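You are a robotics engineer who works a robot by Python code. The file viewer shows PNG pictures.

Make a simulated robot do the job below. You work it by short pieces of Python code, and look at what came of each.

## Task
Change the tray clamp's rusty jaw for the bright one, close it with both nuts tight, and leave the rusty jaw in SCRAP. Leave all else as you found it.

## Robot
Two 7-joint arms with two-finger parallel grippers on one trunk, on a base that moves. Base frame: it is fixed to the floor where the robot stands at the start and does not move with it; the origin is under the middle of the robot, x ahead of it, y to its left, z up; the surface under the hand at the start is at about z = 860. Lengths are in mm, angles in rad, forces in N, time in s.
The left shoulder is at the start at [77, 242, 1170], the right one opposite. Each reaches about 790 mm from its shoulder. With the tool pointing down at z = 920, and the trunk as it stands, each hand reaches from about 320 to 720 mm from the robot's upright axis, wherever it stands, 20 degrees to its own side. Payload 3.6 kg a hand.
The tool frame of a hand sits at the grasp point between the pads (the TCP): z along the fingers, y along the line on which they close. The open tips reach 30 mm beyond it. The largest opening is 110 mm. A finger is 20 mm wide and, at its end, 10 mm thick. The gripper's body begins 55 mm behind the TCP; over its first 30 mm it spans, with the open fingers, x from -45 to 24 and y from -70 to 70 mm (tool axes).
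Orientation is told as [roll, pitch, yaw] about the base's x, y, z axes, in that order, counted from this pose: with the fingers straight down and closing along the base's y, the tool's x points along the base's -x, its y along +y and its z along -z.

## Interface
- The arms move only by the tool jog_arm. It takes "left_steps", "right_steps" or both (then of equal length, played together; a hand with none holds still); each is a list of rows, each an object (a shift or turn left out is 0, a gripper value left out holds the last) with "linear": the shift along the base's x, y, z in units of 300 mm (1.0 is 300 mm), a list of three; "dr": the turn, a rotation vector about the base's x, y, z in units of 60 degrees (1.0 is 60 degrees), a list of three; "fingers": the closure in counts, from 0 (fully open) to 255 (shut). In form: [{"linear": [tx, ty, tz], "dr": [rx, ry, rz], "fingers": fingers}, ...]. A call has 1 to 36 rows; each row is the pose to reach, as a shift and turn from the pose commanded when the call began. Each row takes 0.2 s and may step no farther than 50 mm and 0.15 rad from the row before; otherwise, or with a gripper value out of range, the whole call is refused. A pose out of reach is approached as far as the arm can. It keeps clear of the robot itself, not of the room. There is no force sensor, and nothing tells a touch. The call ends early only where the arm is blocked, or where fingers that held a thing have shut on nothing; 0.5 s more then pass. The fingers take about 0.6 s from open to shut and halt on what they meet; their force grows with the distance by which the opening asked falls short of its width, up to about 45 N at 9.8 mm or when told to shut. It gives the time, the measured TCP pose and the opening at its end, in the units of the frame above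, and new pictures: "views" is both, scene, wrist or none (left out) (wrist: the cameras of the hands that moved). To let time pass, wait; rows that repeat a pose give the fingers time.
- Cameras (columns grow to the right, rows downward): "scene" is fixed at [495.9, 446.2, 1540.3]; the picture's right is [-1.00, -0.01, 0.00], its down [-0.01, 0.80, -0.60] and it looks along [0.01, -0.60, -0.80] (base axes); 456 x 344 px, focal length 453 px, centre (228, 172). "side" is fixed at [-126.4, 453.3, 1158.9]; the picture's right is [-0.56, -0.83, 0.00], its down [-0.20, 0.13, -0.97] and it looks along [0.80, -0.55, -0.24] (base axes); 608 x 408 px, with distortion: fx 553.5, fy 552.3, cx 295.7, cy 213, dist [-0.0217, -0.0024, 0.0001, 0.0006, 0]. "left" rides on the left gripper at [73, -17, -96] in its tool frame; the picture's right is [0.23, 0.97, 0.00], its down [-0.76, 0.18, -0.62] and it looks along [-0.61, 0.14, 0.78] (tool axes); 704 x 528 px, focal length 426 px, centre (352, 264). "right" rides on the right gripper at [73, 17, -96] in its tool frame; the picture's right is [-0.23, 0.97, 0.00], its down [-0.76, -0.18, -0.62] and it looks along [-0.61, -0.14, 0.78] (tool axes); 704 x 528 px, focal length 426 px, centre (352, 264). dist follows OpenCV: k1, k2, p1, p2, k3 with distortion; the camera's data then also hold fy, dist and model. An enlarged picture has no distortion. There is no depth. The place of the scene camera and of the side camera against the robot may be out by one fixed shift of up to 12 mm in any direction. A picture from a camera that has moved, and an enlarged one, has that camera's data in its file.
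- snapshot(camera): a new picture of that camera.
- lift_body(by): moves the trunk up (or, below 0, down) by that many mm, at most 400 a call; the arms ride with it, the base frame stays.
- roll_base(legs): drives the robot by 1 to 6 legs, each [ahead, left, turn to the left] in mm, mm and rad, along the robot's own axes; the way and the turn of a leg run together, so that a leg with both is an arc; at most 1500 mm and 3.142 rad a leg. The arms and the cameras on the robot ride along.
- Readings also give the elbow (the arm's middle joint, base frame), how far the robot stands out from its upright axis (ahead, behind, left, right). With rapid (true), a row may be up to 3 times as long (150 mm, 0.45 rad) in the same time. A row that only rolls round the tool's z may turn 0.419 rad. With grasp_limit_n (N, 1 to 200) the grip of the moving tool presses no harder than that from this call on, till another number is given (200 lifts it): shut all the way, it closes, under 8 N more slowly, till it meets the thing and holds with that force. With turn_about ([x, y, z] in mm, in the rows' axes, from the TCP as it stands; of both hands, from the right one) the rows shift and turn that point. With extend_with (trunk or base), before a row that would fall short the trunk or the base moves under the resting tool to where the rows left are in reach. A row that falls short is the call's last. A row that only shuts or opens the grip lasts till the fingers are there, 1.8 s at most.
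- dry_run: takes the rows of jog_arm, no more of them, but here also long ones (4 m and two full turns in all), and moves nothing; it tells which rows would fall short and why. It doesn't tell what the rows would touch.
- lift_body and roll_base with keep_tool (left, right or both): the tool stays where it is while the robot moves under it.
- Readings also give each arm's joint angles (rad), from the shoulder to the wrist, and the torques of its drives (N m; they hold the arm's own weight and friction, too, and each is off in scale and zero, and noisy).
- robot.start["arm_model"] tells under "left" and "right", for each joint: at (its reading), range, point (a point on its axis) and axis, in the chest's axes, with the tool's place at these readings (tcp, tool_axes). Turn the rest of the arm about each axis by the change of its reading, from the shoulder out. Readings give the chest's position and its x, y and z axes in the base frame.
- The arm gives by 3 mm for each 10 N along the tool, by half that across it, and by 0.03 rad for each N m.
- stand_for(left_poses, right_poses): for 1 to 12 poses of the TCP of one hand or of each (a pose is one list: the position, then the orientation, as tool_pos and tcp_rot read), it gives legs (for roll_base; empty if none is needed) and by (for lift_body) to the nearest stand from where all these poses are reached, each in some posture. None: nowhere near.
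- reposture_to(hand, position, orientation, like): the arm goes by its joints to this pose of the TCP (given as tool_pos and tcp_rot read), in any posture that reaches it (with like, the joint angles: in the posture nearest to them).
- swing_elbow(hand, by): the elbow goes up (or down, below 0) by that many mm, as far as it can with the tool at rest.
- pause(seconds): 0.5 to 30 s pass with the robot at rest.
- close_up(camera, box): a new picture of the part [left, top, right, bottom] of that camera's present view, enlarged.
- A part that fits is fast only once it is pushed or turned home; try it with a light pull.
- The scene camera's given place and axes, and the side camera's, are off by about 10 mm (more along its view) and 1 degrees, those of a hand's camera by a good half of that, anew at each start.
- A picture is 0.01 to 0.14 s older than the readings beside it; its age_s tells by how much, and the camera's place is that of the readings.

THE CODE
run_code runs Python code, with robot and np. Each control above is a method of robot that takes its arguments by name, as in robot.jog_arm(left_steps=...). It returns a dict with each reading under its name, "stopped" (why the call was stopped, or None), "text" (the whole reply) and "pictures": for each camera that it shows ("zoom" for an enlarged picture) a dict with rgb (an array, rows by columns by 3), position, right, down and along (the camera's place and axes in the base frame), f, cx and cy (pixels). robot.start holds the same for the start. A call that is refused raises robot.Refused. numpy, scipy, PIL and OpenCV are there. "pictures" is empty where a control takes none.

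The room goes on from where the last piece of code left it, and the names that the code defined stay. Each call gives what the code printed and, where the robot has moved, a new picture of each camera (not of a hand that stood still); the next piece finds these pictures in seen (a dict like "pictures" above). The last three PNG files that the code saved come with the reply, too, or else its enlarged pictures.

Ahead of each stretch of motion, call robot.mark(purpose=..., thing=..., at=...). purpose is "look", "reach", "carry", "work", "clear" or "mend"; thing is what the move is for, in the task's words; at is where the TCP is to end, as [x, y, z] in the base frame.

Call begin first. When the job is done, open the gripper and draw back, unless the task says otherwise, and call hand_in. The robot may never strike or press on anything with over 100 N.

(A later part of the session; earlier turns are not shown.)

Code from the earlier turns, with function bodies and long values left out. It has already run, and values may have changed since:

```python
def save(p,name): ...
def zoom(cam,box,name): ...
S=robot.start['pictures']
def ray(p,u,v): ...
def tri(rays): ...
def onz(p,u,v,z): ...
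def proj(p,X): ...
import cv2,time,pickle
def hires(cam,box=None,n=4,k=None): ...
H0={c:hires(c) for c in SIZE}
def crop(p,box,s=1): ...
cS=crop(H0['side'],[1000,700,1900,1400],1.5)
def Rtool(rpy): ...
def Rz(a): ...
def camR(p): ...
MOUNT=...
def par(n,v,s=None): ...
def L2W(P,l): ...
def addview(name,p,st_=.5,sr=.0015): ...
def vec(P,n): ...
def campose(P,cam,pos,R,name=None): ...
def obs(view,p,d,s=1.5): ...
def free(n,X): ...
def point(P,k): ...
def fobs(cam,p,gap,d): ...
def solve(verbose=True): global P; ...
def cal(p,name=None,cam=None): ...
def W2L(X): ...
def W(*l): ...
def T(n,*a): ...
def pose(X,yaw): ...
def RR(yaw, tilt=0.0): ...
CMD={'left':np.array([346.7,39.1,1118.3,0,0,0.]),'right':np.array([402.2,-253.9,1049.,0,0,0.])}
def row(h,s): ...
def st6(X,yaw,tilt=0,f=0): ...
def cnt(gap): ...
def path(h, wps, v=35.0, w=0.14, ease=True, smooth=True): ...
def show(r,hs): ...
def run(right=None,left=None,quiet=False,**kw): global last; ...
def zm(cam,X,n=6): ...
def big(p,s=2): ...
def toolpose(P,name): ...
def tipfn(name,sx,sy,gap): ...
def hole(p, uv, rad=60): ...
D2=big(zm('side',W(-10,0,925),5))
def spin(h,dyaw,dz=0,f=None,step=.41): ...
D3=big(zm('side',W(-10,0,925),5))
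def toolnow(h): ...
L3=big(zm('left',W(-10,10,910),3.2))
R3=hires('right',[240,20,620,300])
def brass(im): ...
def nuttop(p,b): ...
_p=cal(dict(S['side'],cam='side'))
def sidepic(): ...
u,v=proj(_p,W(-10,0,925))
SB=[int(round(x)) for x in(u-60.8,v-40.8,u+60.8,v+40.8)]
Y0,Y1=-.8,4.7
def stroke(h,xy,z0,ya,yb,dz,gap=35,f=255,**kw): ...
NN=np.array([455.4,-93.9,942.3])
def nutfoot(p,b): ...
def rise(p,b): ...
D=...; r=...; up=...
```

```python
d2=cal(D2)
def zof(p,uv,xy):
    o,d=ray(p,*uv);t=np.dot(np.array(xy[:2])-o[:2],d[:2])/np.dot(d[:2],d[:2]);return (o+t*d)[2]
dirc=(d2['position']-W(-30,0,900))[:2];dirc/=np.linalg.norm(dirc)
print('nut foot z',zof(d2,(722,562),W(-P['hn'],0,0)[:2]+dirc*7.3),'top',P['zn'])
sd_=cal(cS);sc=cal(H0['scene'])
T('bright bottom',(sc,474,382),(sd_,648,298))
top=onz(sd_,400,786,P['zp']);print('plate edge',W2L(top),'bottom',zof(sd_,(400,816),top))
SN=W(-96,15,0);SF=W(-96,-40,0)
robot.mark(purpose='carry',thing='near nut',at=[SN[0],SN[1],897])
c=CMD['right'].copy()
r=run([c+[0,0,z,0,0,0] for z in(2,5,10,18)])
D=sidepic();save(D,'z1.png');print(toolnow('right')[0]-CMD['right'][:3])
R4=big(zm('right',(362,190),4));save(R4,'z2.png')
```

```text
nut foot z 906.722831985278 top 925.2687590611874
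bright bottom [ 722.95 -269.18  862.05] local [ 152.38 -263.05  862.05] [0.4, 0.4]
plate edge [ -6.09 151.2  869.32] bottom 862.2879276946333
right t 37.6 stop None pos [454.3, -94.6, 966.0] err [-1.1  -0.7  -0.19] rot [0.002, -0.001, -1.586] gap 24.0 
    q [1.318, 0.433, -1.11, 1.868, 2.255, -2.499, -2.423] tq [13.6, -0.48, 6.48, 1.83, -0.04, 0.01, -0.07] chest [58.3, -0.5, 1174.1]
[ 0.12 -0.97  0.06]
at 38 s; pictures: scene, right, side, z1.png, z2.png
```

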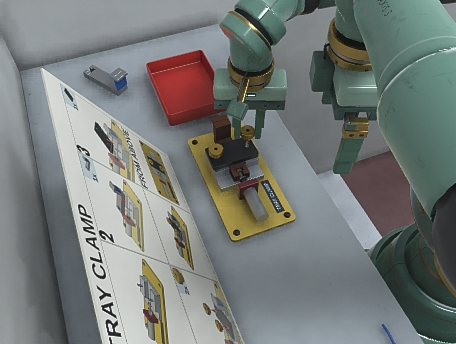

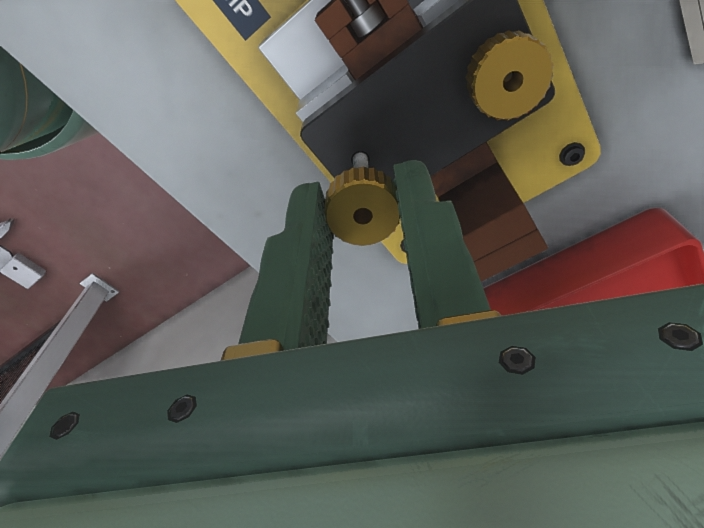

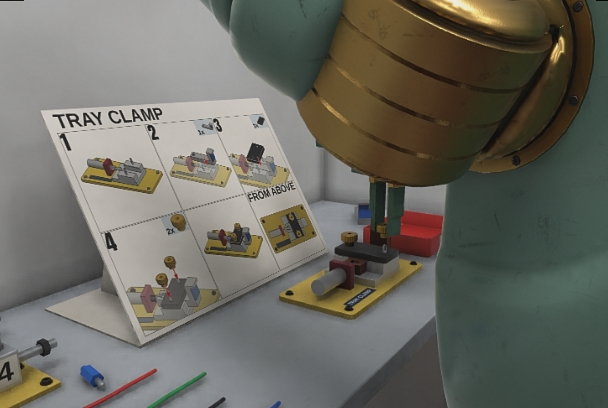

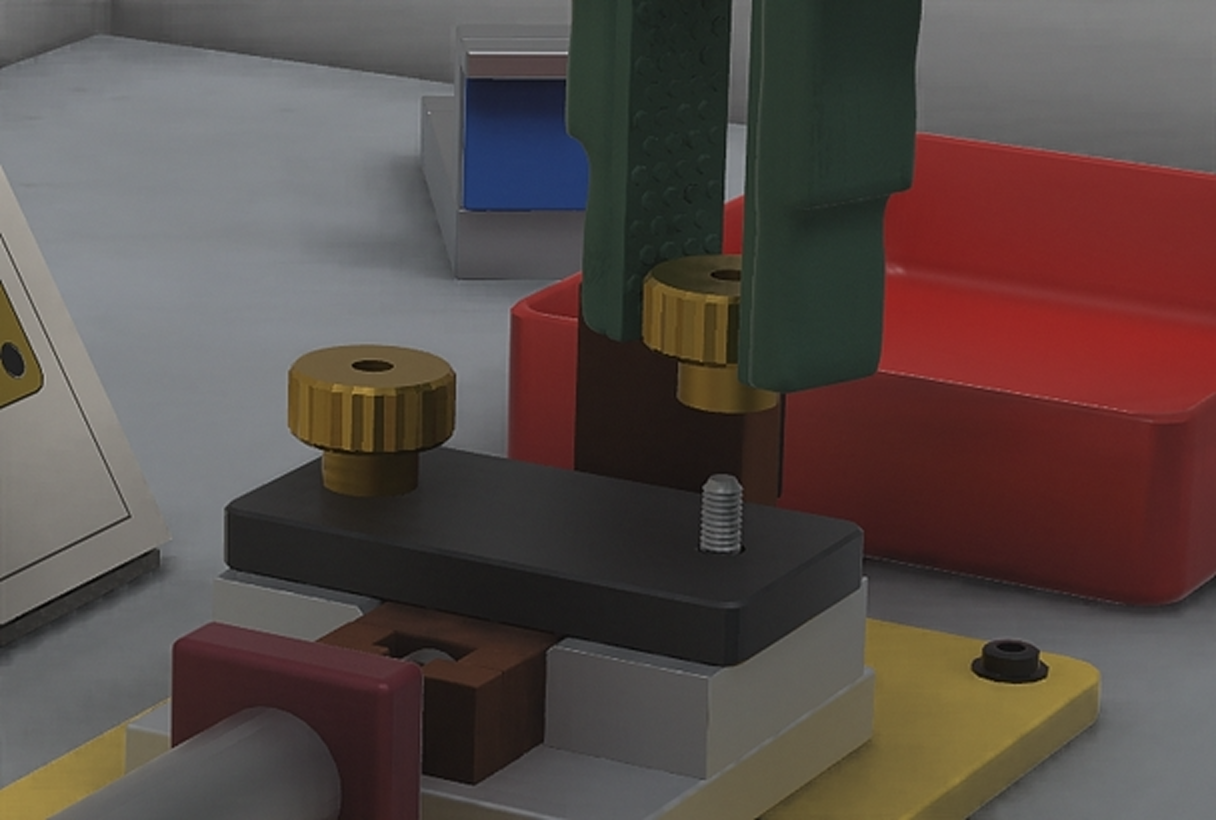

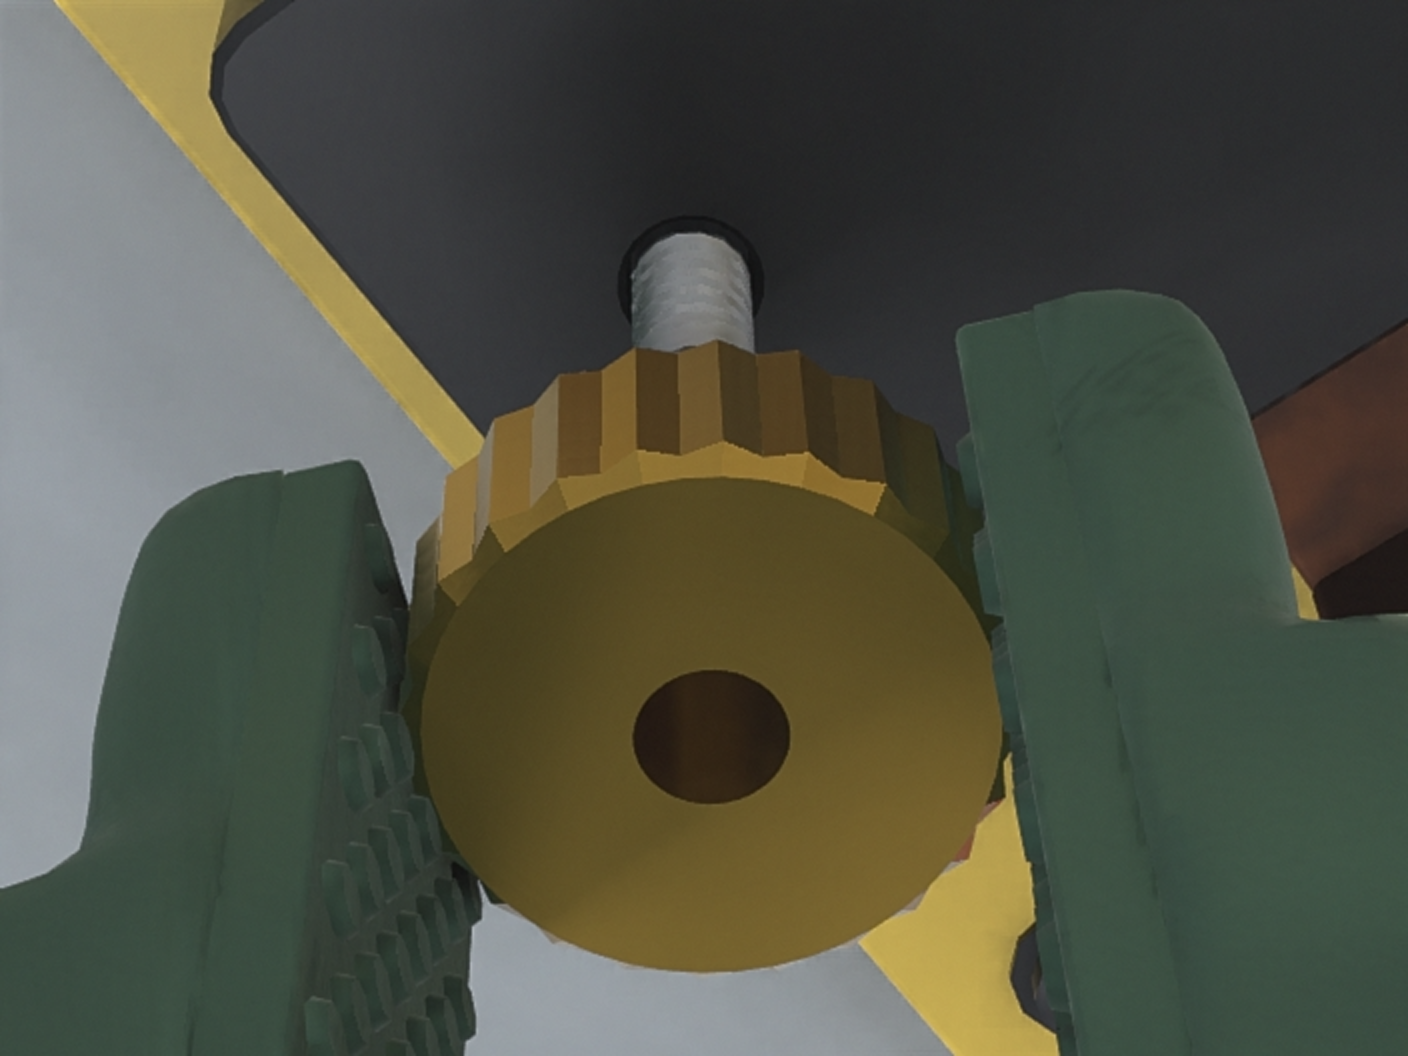

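```python
sd=solve(False);psi=P['psi'];print(W(-P['hn'],0,P['zn']),W(P['hn'],0,P['zn']),psi)
YT=3.4
rows=path('right',[st6(W(-80,11,955),4.1,0,255),st6([SN[0],SN[1],925],3.6,0,255),st6([SN[0],SN[1],905],YT,0,255)],v=22)
rows+=[st6([SN[0],SN[1],z],YT,0,255) for z in(900.5,898.1)]
r=run(rows);print(r['right_elbow'],toolnow('right')[0]-CMD['right'][:3])
save(big(zm('side',[SN[0],SN[1],875],6)),'z1.png');save(big(zm('scene',[SN[0],SN[1],875],6)),'z2.png')
```

```text
res side0 f2a [-2.9 -0.5]
  fres right 1 1 [-2.4  0.7]
  fres right 1 -1 [ 1.5 -0.6]
  fres right -1 -1 [ 1.5 -0.3]
  fres right 1 1 [-3.   0.6]
cost 44.29709582703307 146
[455.13 -94.42 925.06] [510.19 -71.97 925.06] 0.38710092211510433
right t 40.7 stop None pos [387.5, -105.8, 899.7] err [-0.47 -0.29  1.6 ] rot [-0.002, -0.002, -2.883] gap 24.0 
    q [1.302, 0.578, -1.382, 2.105, 1.958, -2.108, -1.206] tq [12.48, 0.43, 6.99, 2.34, -0.06, 0.0, -0.02] chest [57.8, -0.3, 1174.2]
[332.1, -383.4, 1059.7] [-0.01 -0.74  0.96]
at 41 s; pictures: scene, right, side, z1.png, z2.png
```

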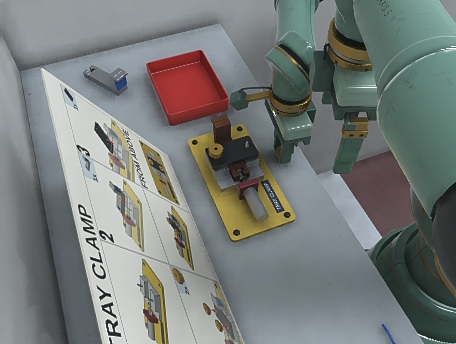

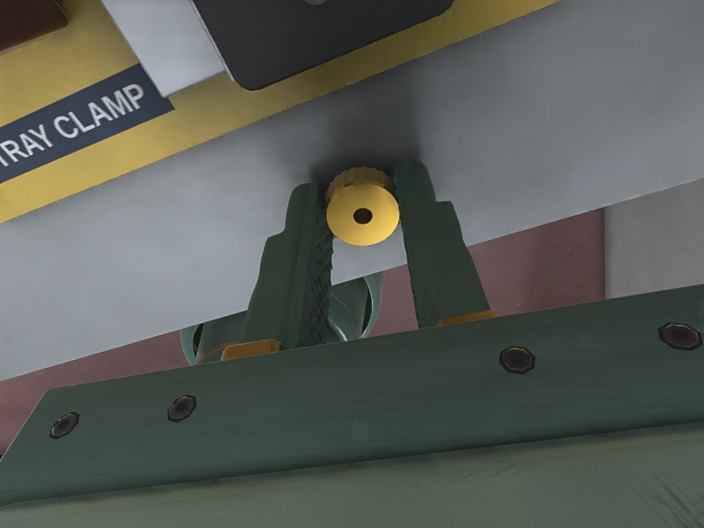

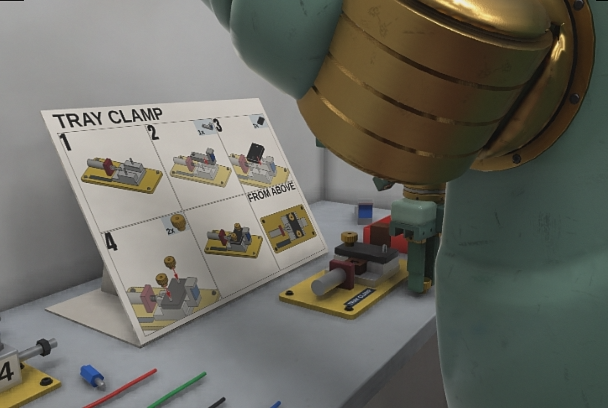

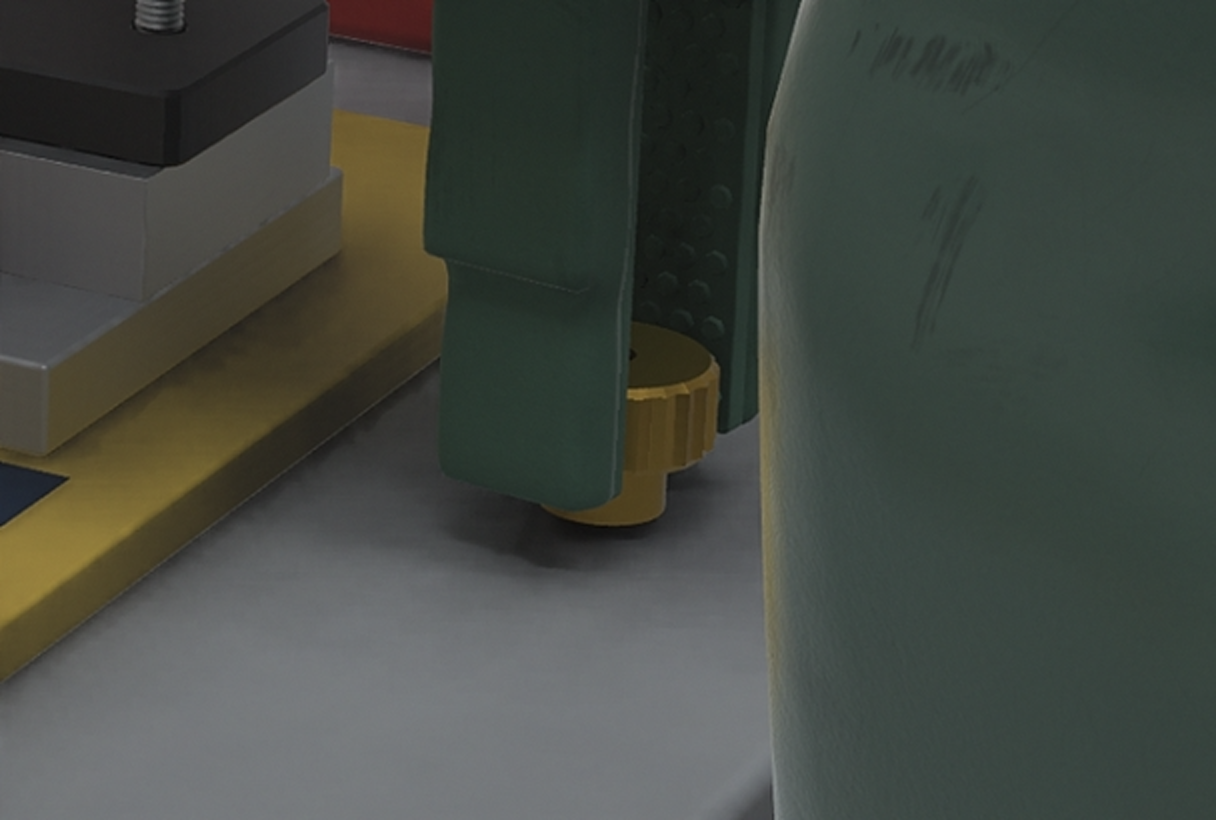

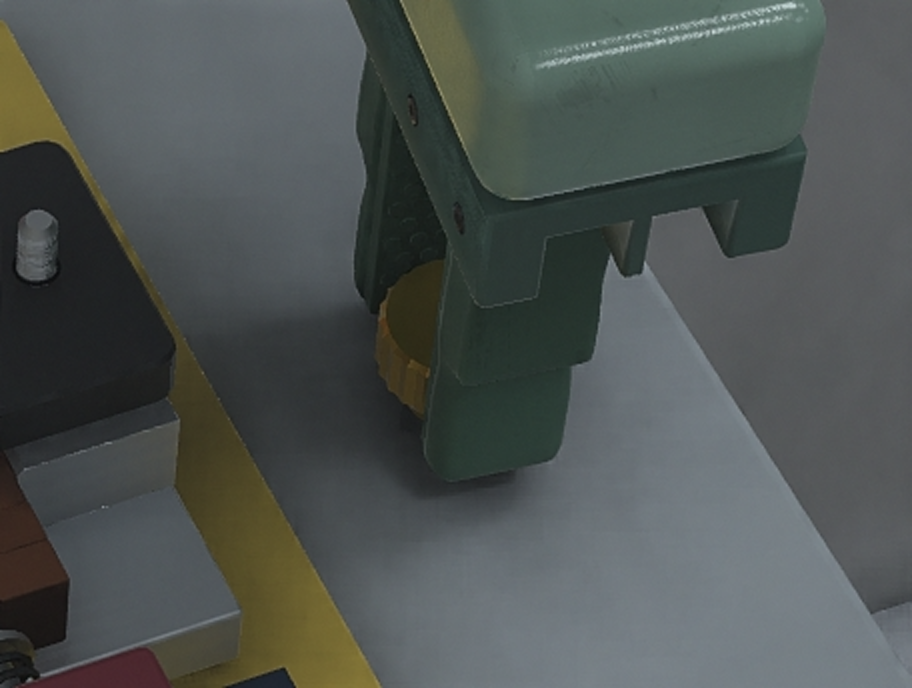

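```python
robot.mark(purpose='clear',thing='near nut',at=[SN[0],SN[1],897.4])
r=run([st6([SN[0],SN[1],897.4],YT,0,255),st6([SN[0],SN[1],897.4],YT,0,cnt(38))])
RN=big(zm('right',(362,190),4));save(RN,'z1.png')
NF=np.array([510.4,-71.4,942.3])
robot.mark(purpose='reach',thing='far nut',at=NF.tolist())
g=cnt(38)
rows=path('right',[st6([SN[0],SN[1],920],YT,0,g),st6(W(-88,14,955),2.5,0,g),st6(W(-50,10,975),1.4,0,g),st6(W(15,2,975),-.4,0,g),st6(NF+[0,0,22],-.9,0,g)],v=22,w=.38)
rows+=[st6(NF+[0,0,z],-.9,0,g) for z in(14,5,0)]
r=run(rows,rapid=True);print(r['right_elbow'],toolnow('right')[0]-CMD['right'][:3])
R5=big(zm('right',(362,190),4));save(R5,'z2.png')
def bore(p,uv=(712,737),rad=170):
    u,v=int(uv[0]),int(uv[1]);im=cv2.GaussianBlur(p['rgb'][v-rad:v+rad,u-rad:u+rad].astype(np.float32)[...,1],(0,0),2)
    c=np.array([rad,rad],float)
    m=(im<np.median(im)*.72).astype(np.uint8);n,lab,stt,cen=cv2.connectedComponentsWithStats(m)
    k=1+np.argmax(stt[1:,4]/(1+np.linalg.norm(cen[1:]-c,axis=1)/50));c=cen[k]
    from scipy.ndimage import map_coordinates
    r0=np.sqrt(stt[k,4]/np.pi)
    for it in range(2):
        pts=[];rs=np.arange(r0*.6,r0*1.6,.5)
        for a in np.linspace(0,2*np.pi,72,endpoint=False):
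            pr=map_coordinates(im,[c[1]+rs*np.sin(a),c[0]+rs*np.cos(a)],order=1,mode='nearest');rr=rs[np.argmax(np.gradient(pr))];pts.append(c+rr*np.array([np.cos(a),np.sin(a)]))
        e=cv2.fitEllipse(np.array(pts,np.float32));c=np.array(e[0]);r0=sum(e[1])/4
    return c+[u-rad+.5,v-rad+.5],e[1]
def toolcam(p):
    o,R=campose(P,p['cam'],*MOUNT[p['cam']]);q=dict(p);q.update(position=o,right=R[:,0],down=R[:,1],along=R[:,2]);return q
for p in(R4,RN,R5):
    c,e=bore(p);print(c,e,onz(toolcam(p),*c,18.0))
```

```text
right t 41.3 stop None pos [386.9, -106.7, 898.5] err [-1.07 -1.19  1.1 ] rot [-0.002, -0.004, -2.883] gap 38.2 
    q [1.3, 0.578, -1.382, 2.103, 1.957, -2.107, -1.208] tq [11.97, -0.69, 6.43, 2.12, -0.06, -0.01, 0.0] chest [57.8, -0.2, 1174.2]
right t 45.2 stop None pos [509.3, -71.3, 943.5] err [-1.1  0.1  1.2] rot [0.002, 0.004, -0.901] gap 38.2 
    q [1.977, 0.305, -2.03, 1.578, 2.227, -1.412, 2.471] tq [15.15, 0.69, 6.69, -1.33, -0.01, -0.01, 0.04] chest [58.8, -0.4, 1172.0]
[377.7, -311.1, 1232.0] [-0.59  0.59  0.68]
[711.61 737.08] (133.88006591796875, 157.22592163085938) [-0.2  0.2 18. ]
[707.66 734.81] (131.87693786621094, 155.0140838623047) [-0.06  0.06 18.  ]
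[735.92 743.03] (130.1002960205078, 158.2530517578125) [-0.71  1.1  18.  ]
at 45 s; pictures: scene, right, side, z1.png, z2.png
```

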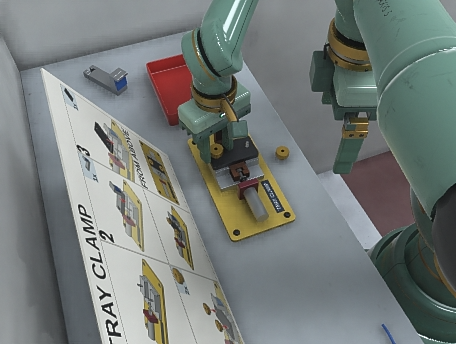

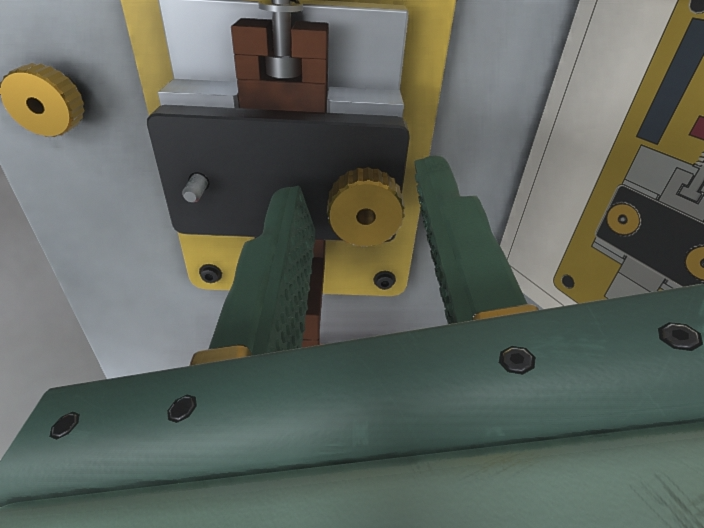

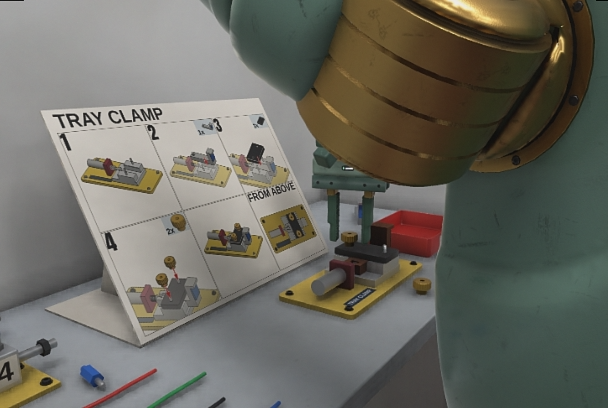

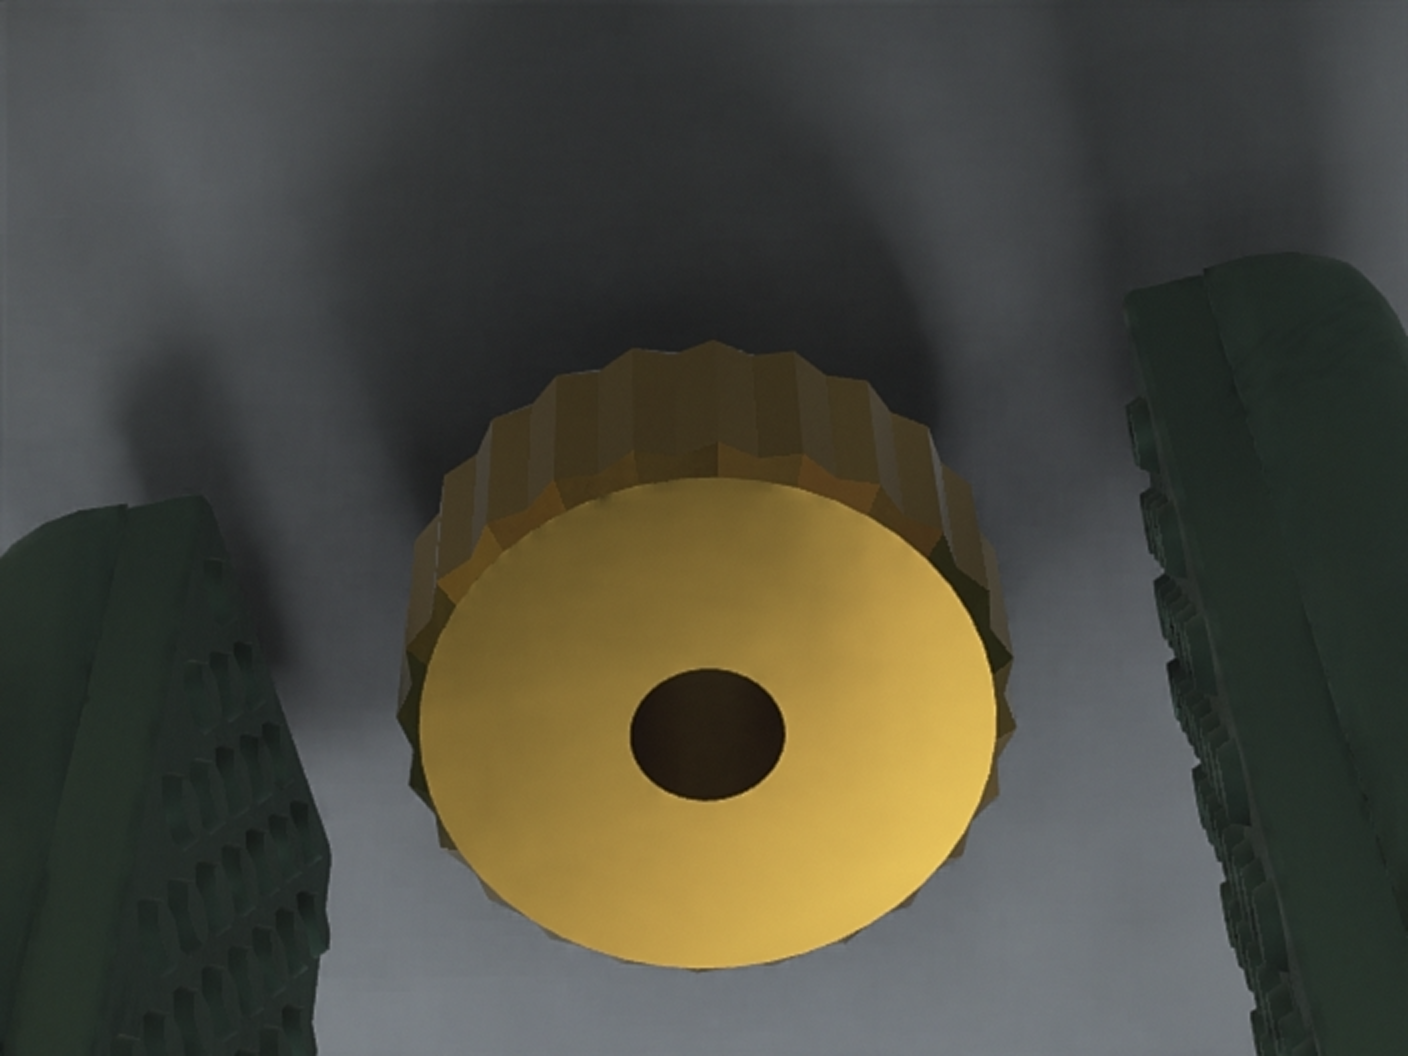

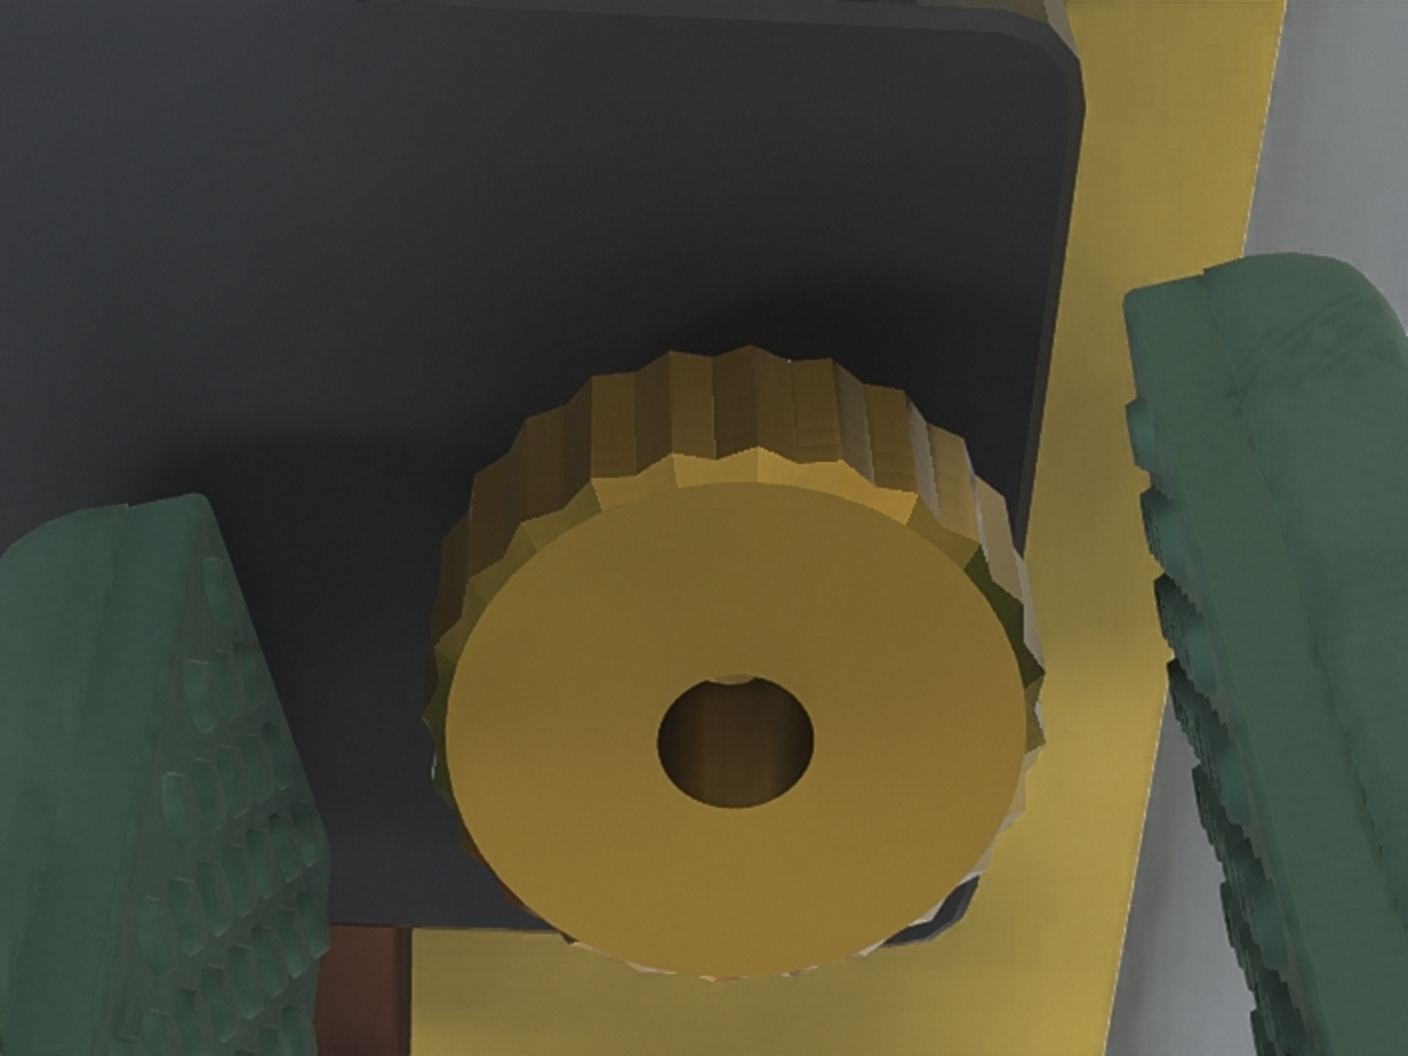

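```python
R5h=hires('right',[0,0,460,300]);save(R5h,'z1.png')
NF[:2]+=[.8,0]
Y0,Y1=-.9,4.7
robot.mark(purpose='work',thing='far nut',at=(NF+[0,0,6]).tolist())
c=st6(NF,Y0,0,cnt(38));e=st6(NF,Y0,0,255)
r=run([c,e]+[e+np.array([0,0,1.2,Y1-Y0,0,0])*k/14 for k in range(1,15)]);up=.89
D=sidepic();print('rise',rise(D,30),r['right_elbow'],toolnow('right')[0]-CMD['right'][:3]);save(D,'z2.png')
assert abs(rise(D,30)-up)<.45
for i in range(4):
    r=stroke('right',NF,NF[2]+up,Y0,Y1,.89+(1.8 if i==3 else .4));up+=.89
    D=sidepic();save(D,'z3.png');h_=rise(D,30);print('rise',h_,'expected',up,r['right_elbow'],toolnow('right')[0]-CMD['right'][:3])
    if abs(h_-up)>.5: break
```

```text
right t 49.1 stop None pos [509.6, -71.4, 944.6] err [-1.6  0.   1.1] rot [0.002, 0.001, -1.58] gap 24.1 
    q [1.326, 0.307, -1.126, 1.574, 2.058, -2.372, -2.691] tq [15.13, -1.16, 6.71, 2.68, -0.06, -0.13, -0.05] chest [59.1, -0.4, 1172.0]
rise 0.6475258675885264 [364.6, -312.2, 1058.3] [-0.62 -0.88  0.69]
right t 56.1 stop None pos [510.2, -71.9, 944.6] err [-1.   -0.5   0.12] rot [-0.002, -0.002, -1.58] gap 24.5 
    q [1.33, 0.305, -1.126, 1.569, 2.063, -2.374, -2.695] tq [15.85, -1.06, 7.75, 2.62, -0.28, -0.38, -0.04] chest [58.5, -0.5, 1172.1]
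rise 1.5609998593651975 expected 1.78 [362.6, -309.7, 1064.7] [-0.95 -0.65  1.22]
right t 63.4 stop None pos [510.2, -71.7, 944.6] err [-1.   -0.3  -0.77] rot [-0.004, -0.003, -1.576] gap 24.5 
    q [1.332, 0.304, -1.126, 1.566, 2.068, -2.384, -2.693] tq [16.07, -1.57, 7.28, 2.72, -0.48, 0.05, 0.02] chest [58.4, -0.8, 1172.4]
rise 2.4860368130630923 expected 2.67 [365.4, -308.3, 1063.1] [ 0.   -0.75 -0.4 ]
right t 70.7 stop None pos [510.6, -72.5, 947.0] err [-0.6  -1.1   0.74] rot [-0.002, -0.001, -1.579] gap 24.2 
    q [1.326, 0.304, -1.117, 1.569, 2.07, -2.389, -2.69] tq [15.16, -0.17, 6.83, 1.83, -0.48, -0.29, -0.04] chest [58.5, 0.2, 1175.5]
rise 3.3995108048397635 expected 3.56 [362.3, -311.7, 1062.3] [-0.27 -0.31  0.97]
right t 78.1 stop None pos [510.6, -71.8, 948.8] err [-0.6  -0.4   0.25] rot [-0.007, -0.004, -1.577] gap 24.4 
    q [1.333, 0.302, -1.115, 1.567, 2.084, -2.4, -2.679] tq [15.7, -0.25, 6.33, 2.86, -0.09, -0.05, 0.02] chest [58.0, -0.2, 1172.4]
rise 7.111221581552567 expected 4.45 [364.3, -309.8, 1065.7] [-0.28  0.54  0.91]
at 78 s; pictures: scene, right, side, z1.png, z2.png, z3.png
```

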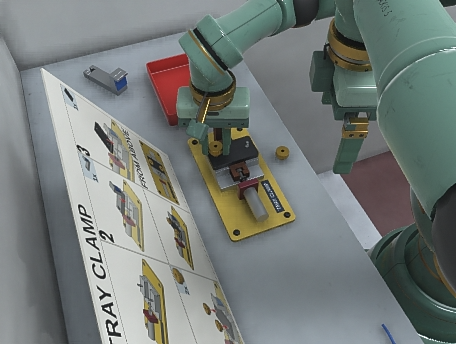

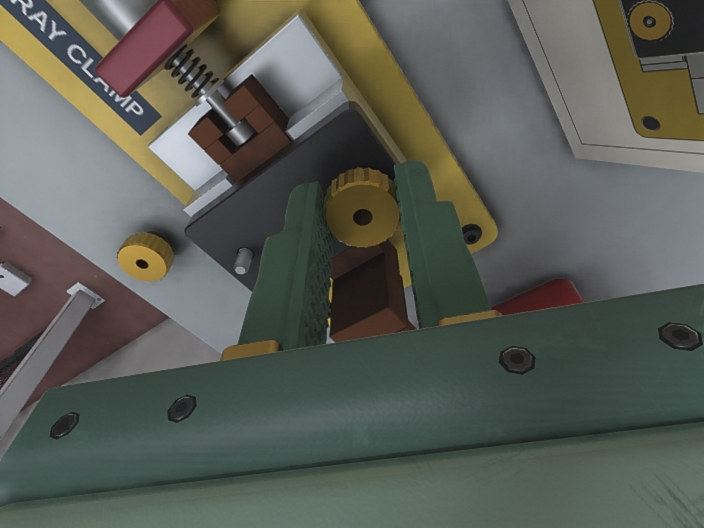

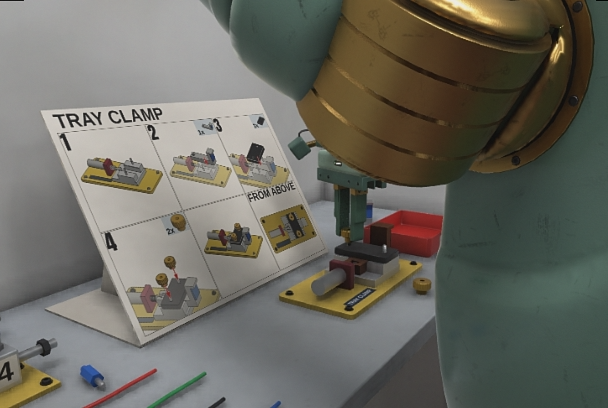

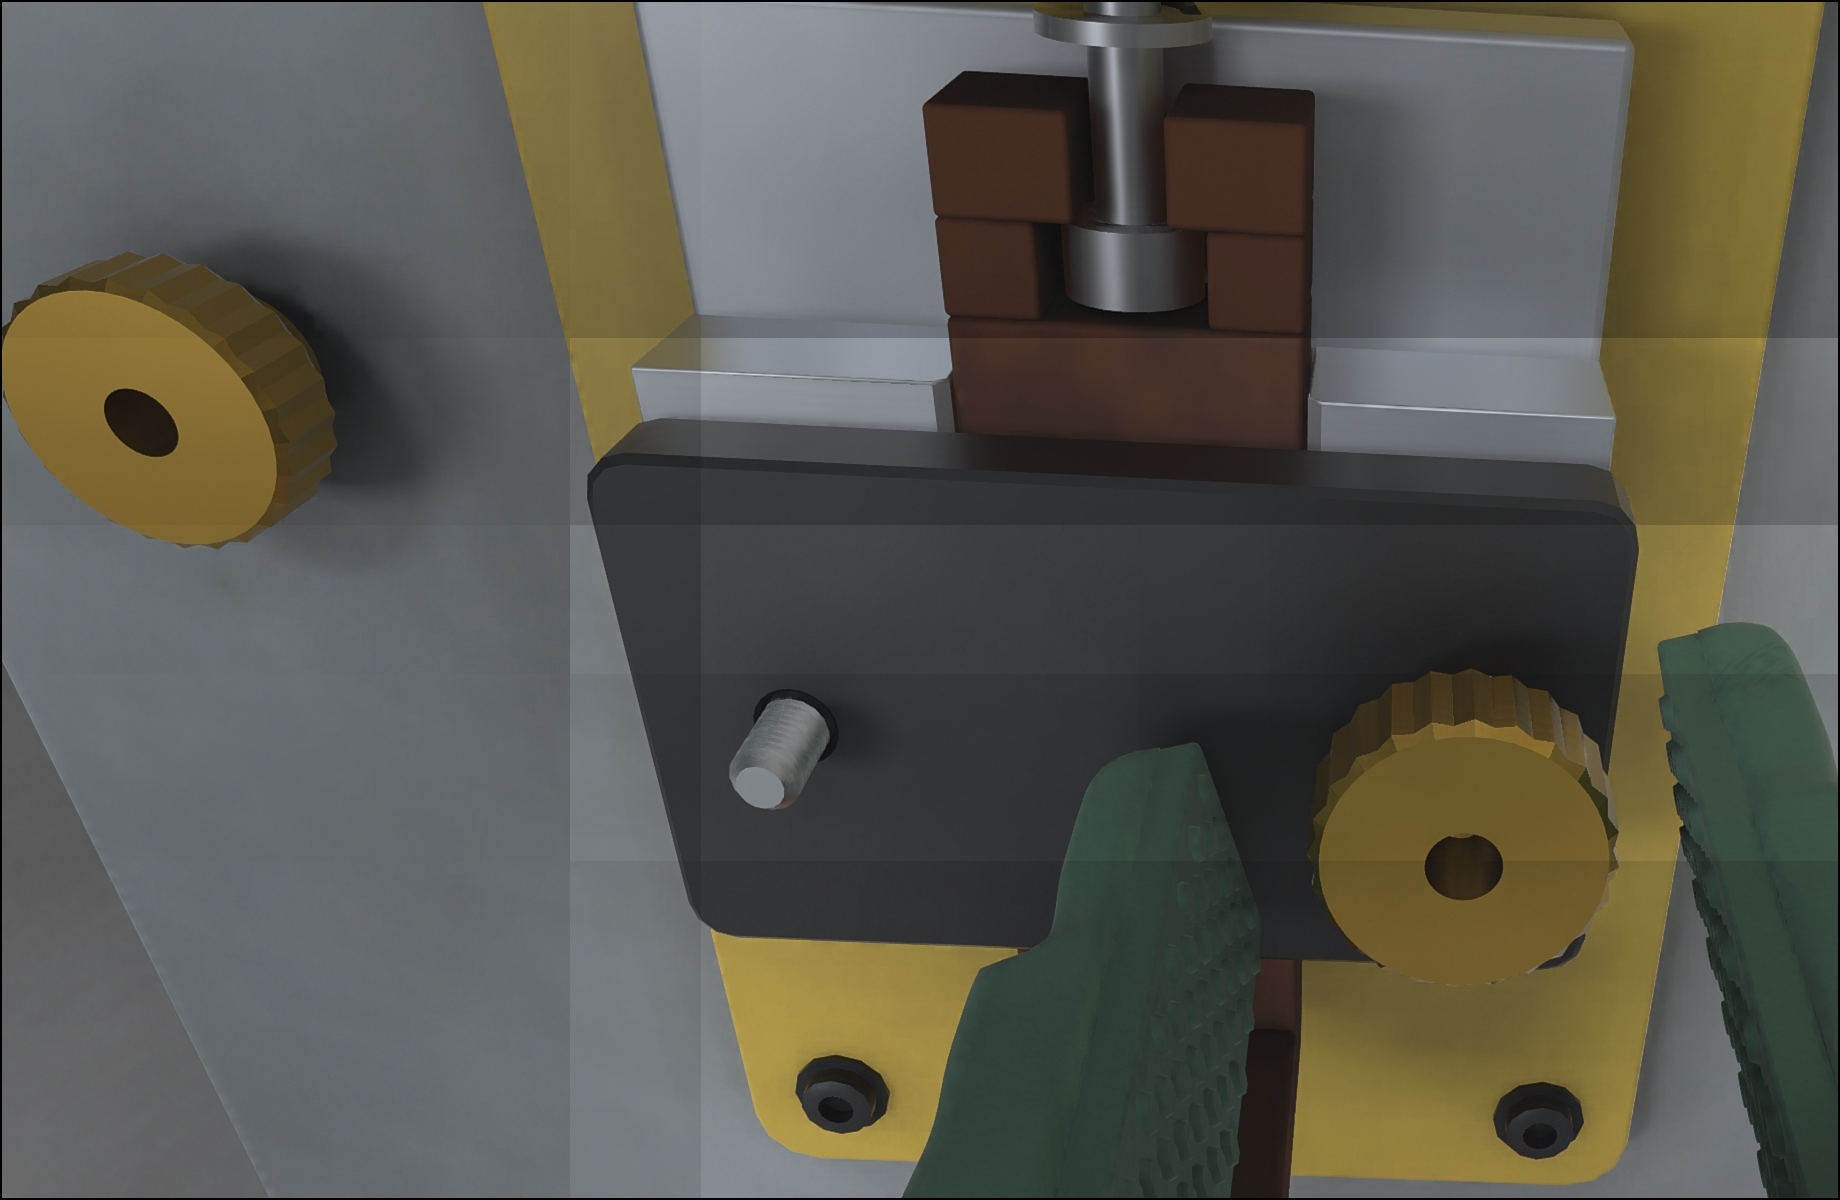

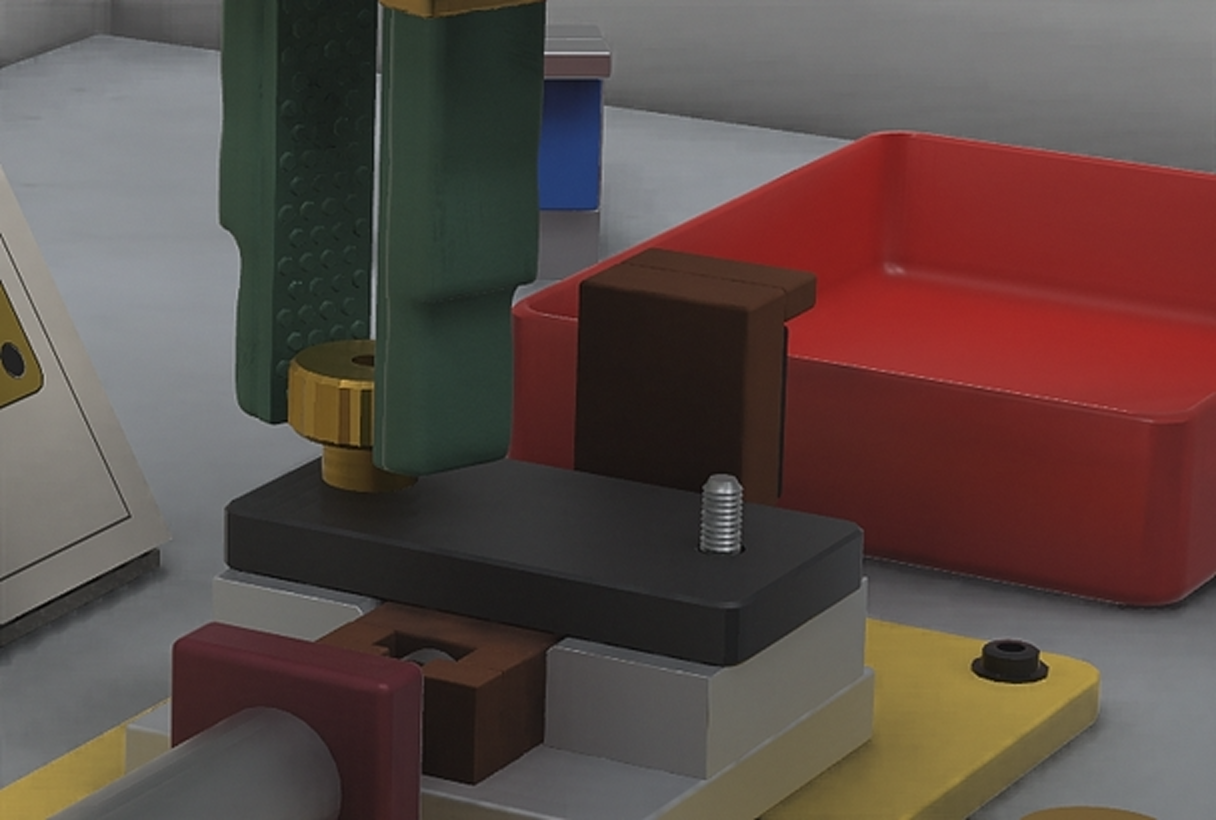

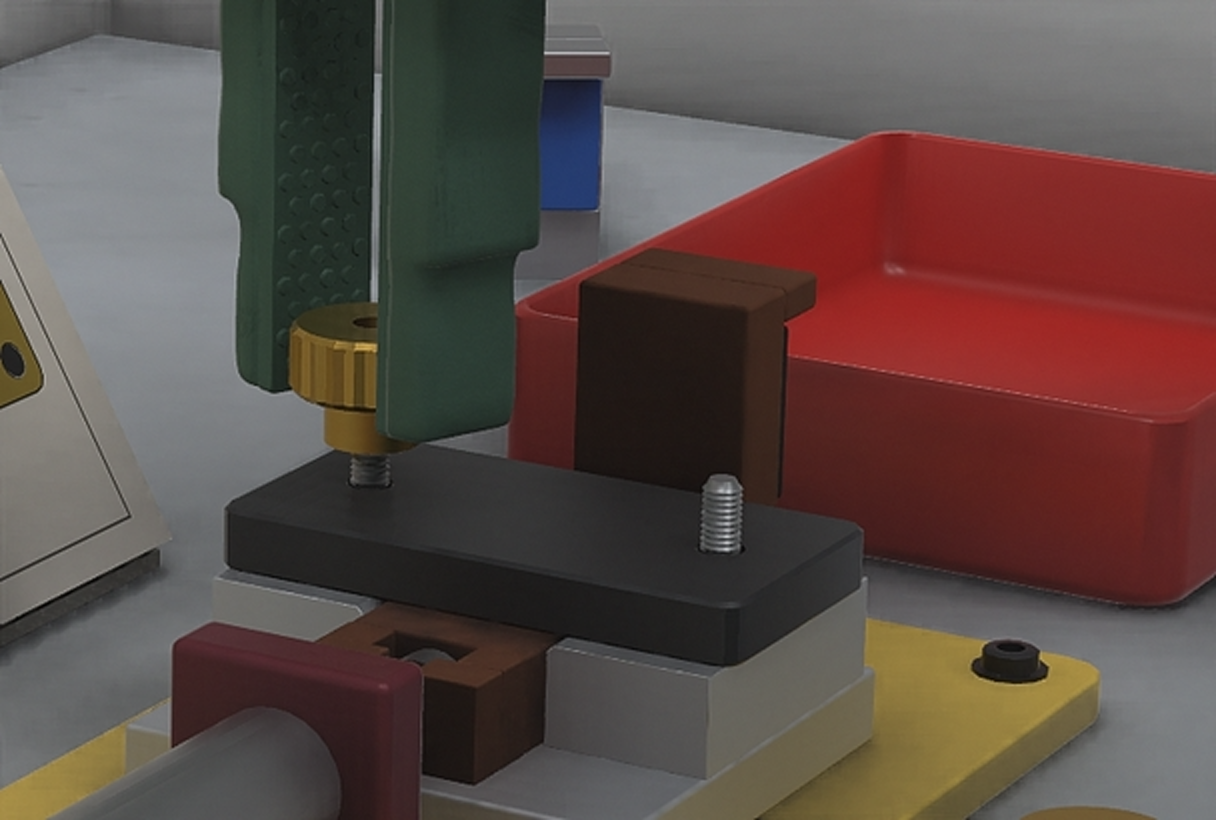

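```python
R6=big(zm('right',(362,190),4));c,e=bore(R6);print(c,e,onz(toolcam(R6),*c,17.0))
SF=W(-96,-44,0)
robot.mark(purpose='carry',thing='far nut',at=[SF[0],SF[1],896.6])
rows=path('right',[st6(NF+[0,0,24],4.7,0,255),st6(W(-30,-8,973),4.3,0,255),st6(W(-85,-36,955),3.85,0,255),st6([SF[0],SF[1],925],3.55,0,255),st6([SF[0],SF[1],904],YT,0,255)],v=24)
rows+=[st6([SF[0],SF[1],z],YT,0,255) for z in(899,896.6)]
r=run(rows);print(r['right_elbow'],toolnow('right')[0]-CMD['right'][:3])
save(big(zm('side',[SF[0],SF[1],875],6)),'z1.png');save(big(zm('scene',[SF[0],SF[1],875],6)),'z2.png')
save(big(zm('left',[SF[0],SF[1],875],5)),'z3.png')
```

```text
[710.08 746.55] (134.40286254882812, 158.19619750976562) [-0.01  0.15 17.  ]
right t 82.0 stop None pos [408.2, -161.0, 898.8] err [-2.17 -0.82  2.2 ] rot [0.0, -0.003, -2.88] gap 24.4 
    q [1.314, 0.742, -1.367, 2.094, 1.944, -2.026, -1.421] tq [12.41, 1.09, 6.89, 2.08, 0.05, -0.08, 0.02] chest [56.8, -0.3, 1174.5]
[308.3, -430.9, 1077.4] [-0.12 -0.91  1.96]
at 82 s; pictures: scene, right, side, z1.png, z2.png, z3.png
```

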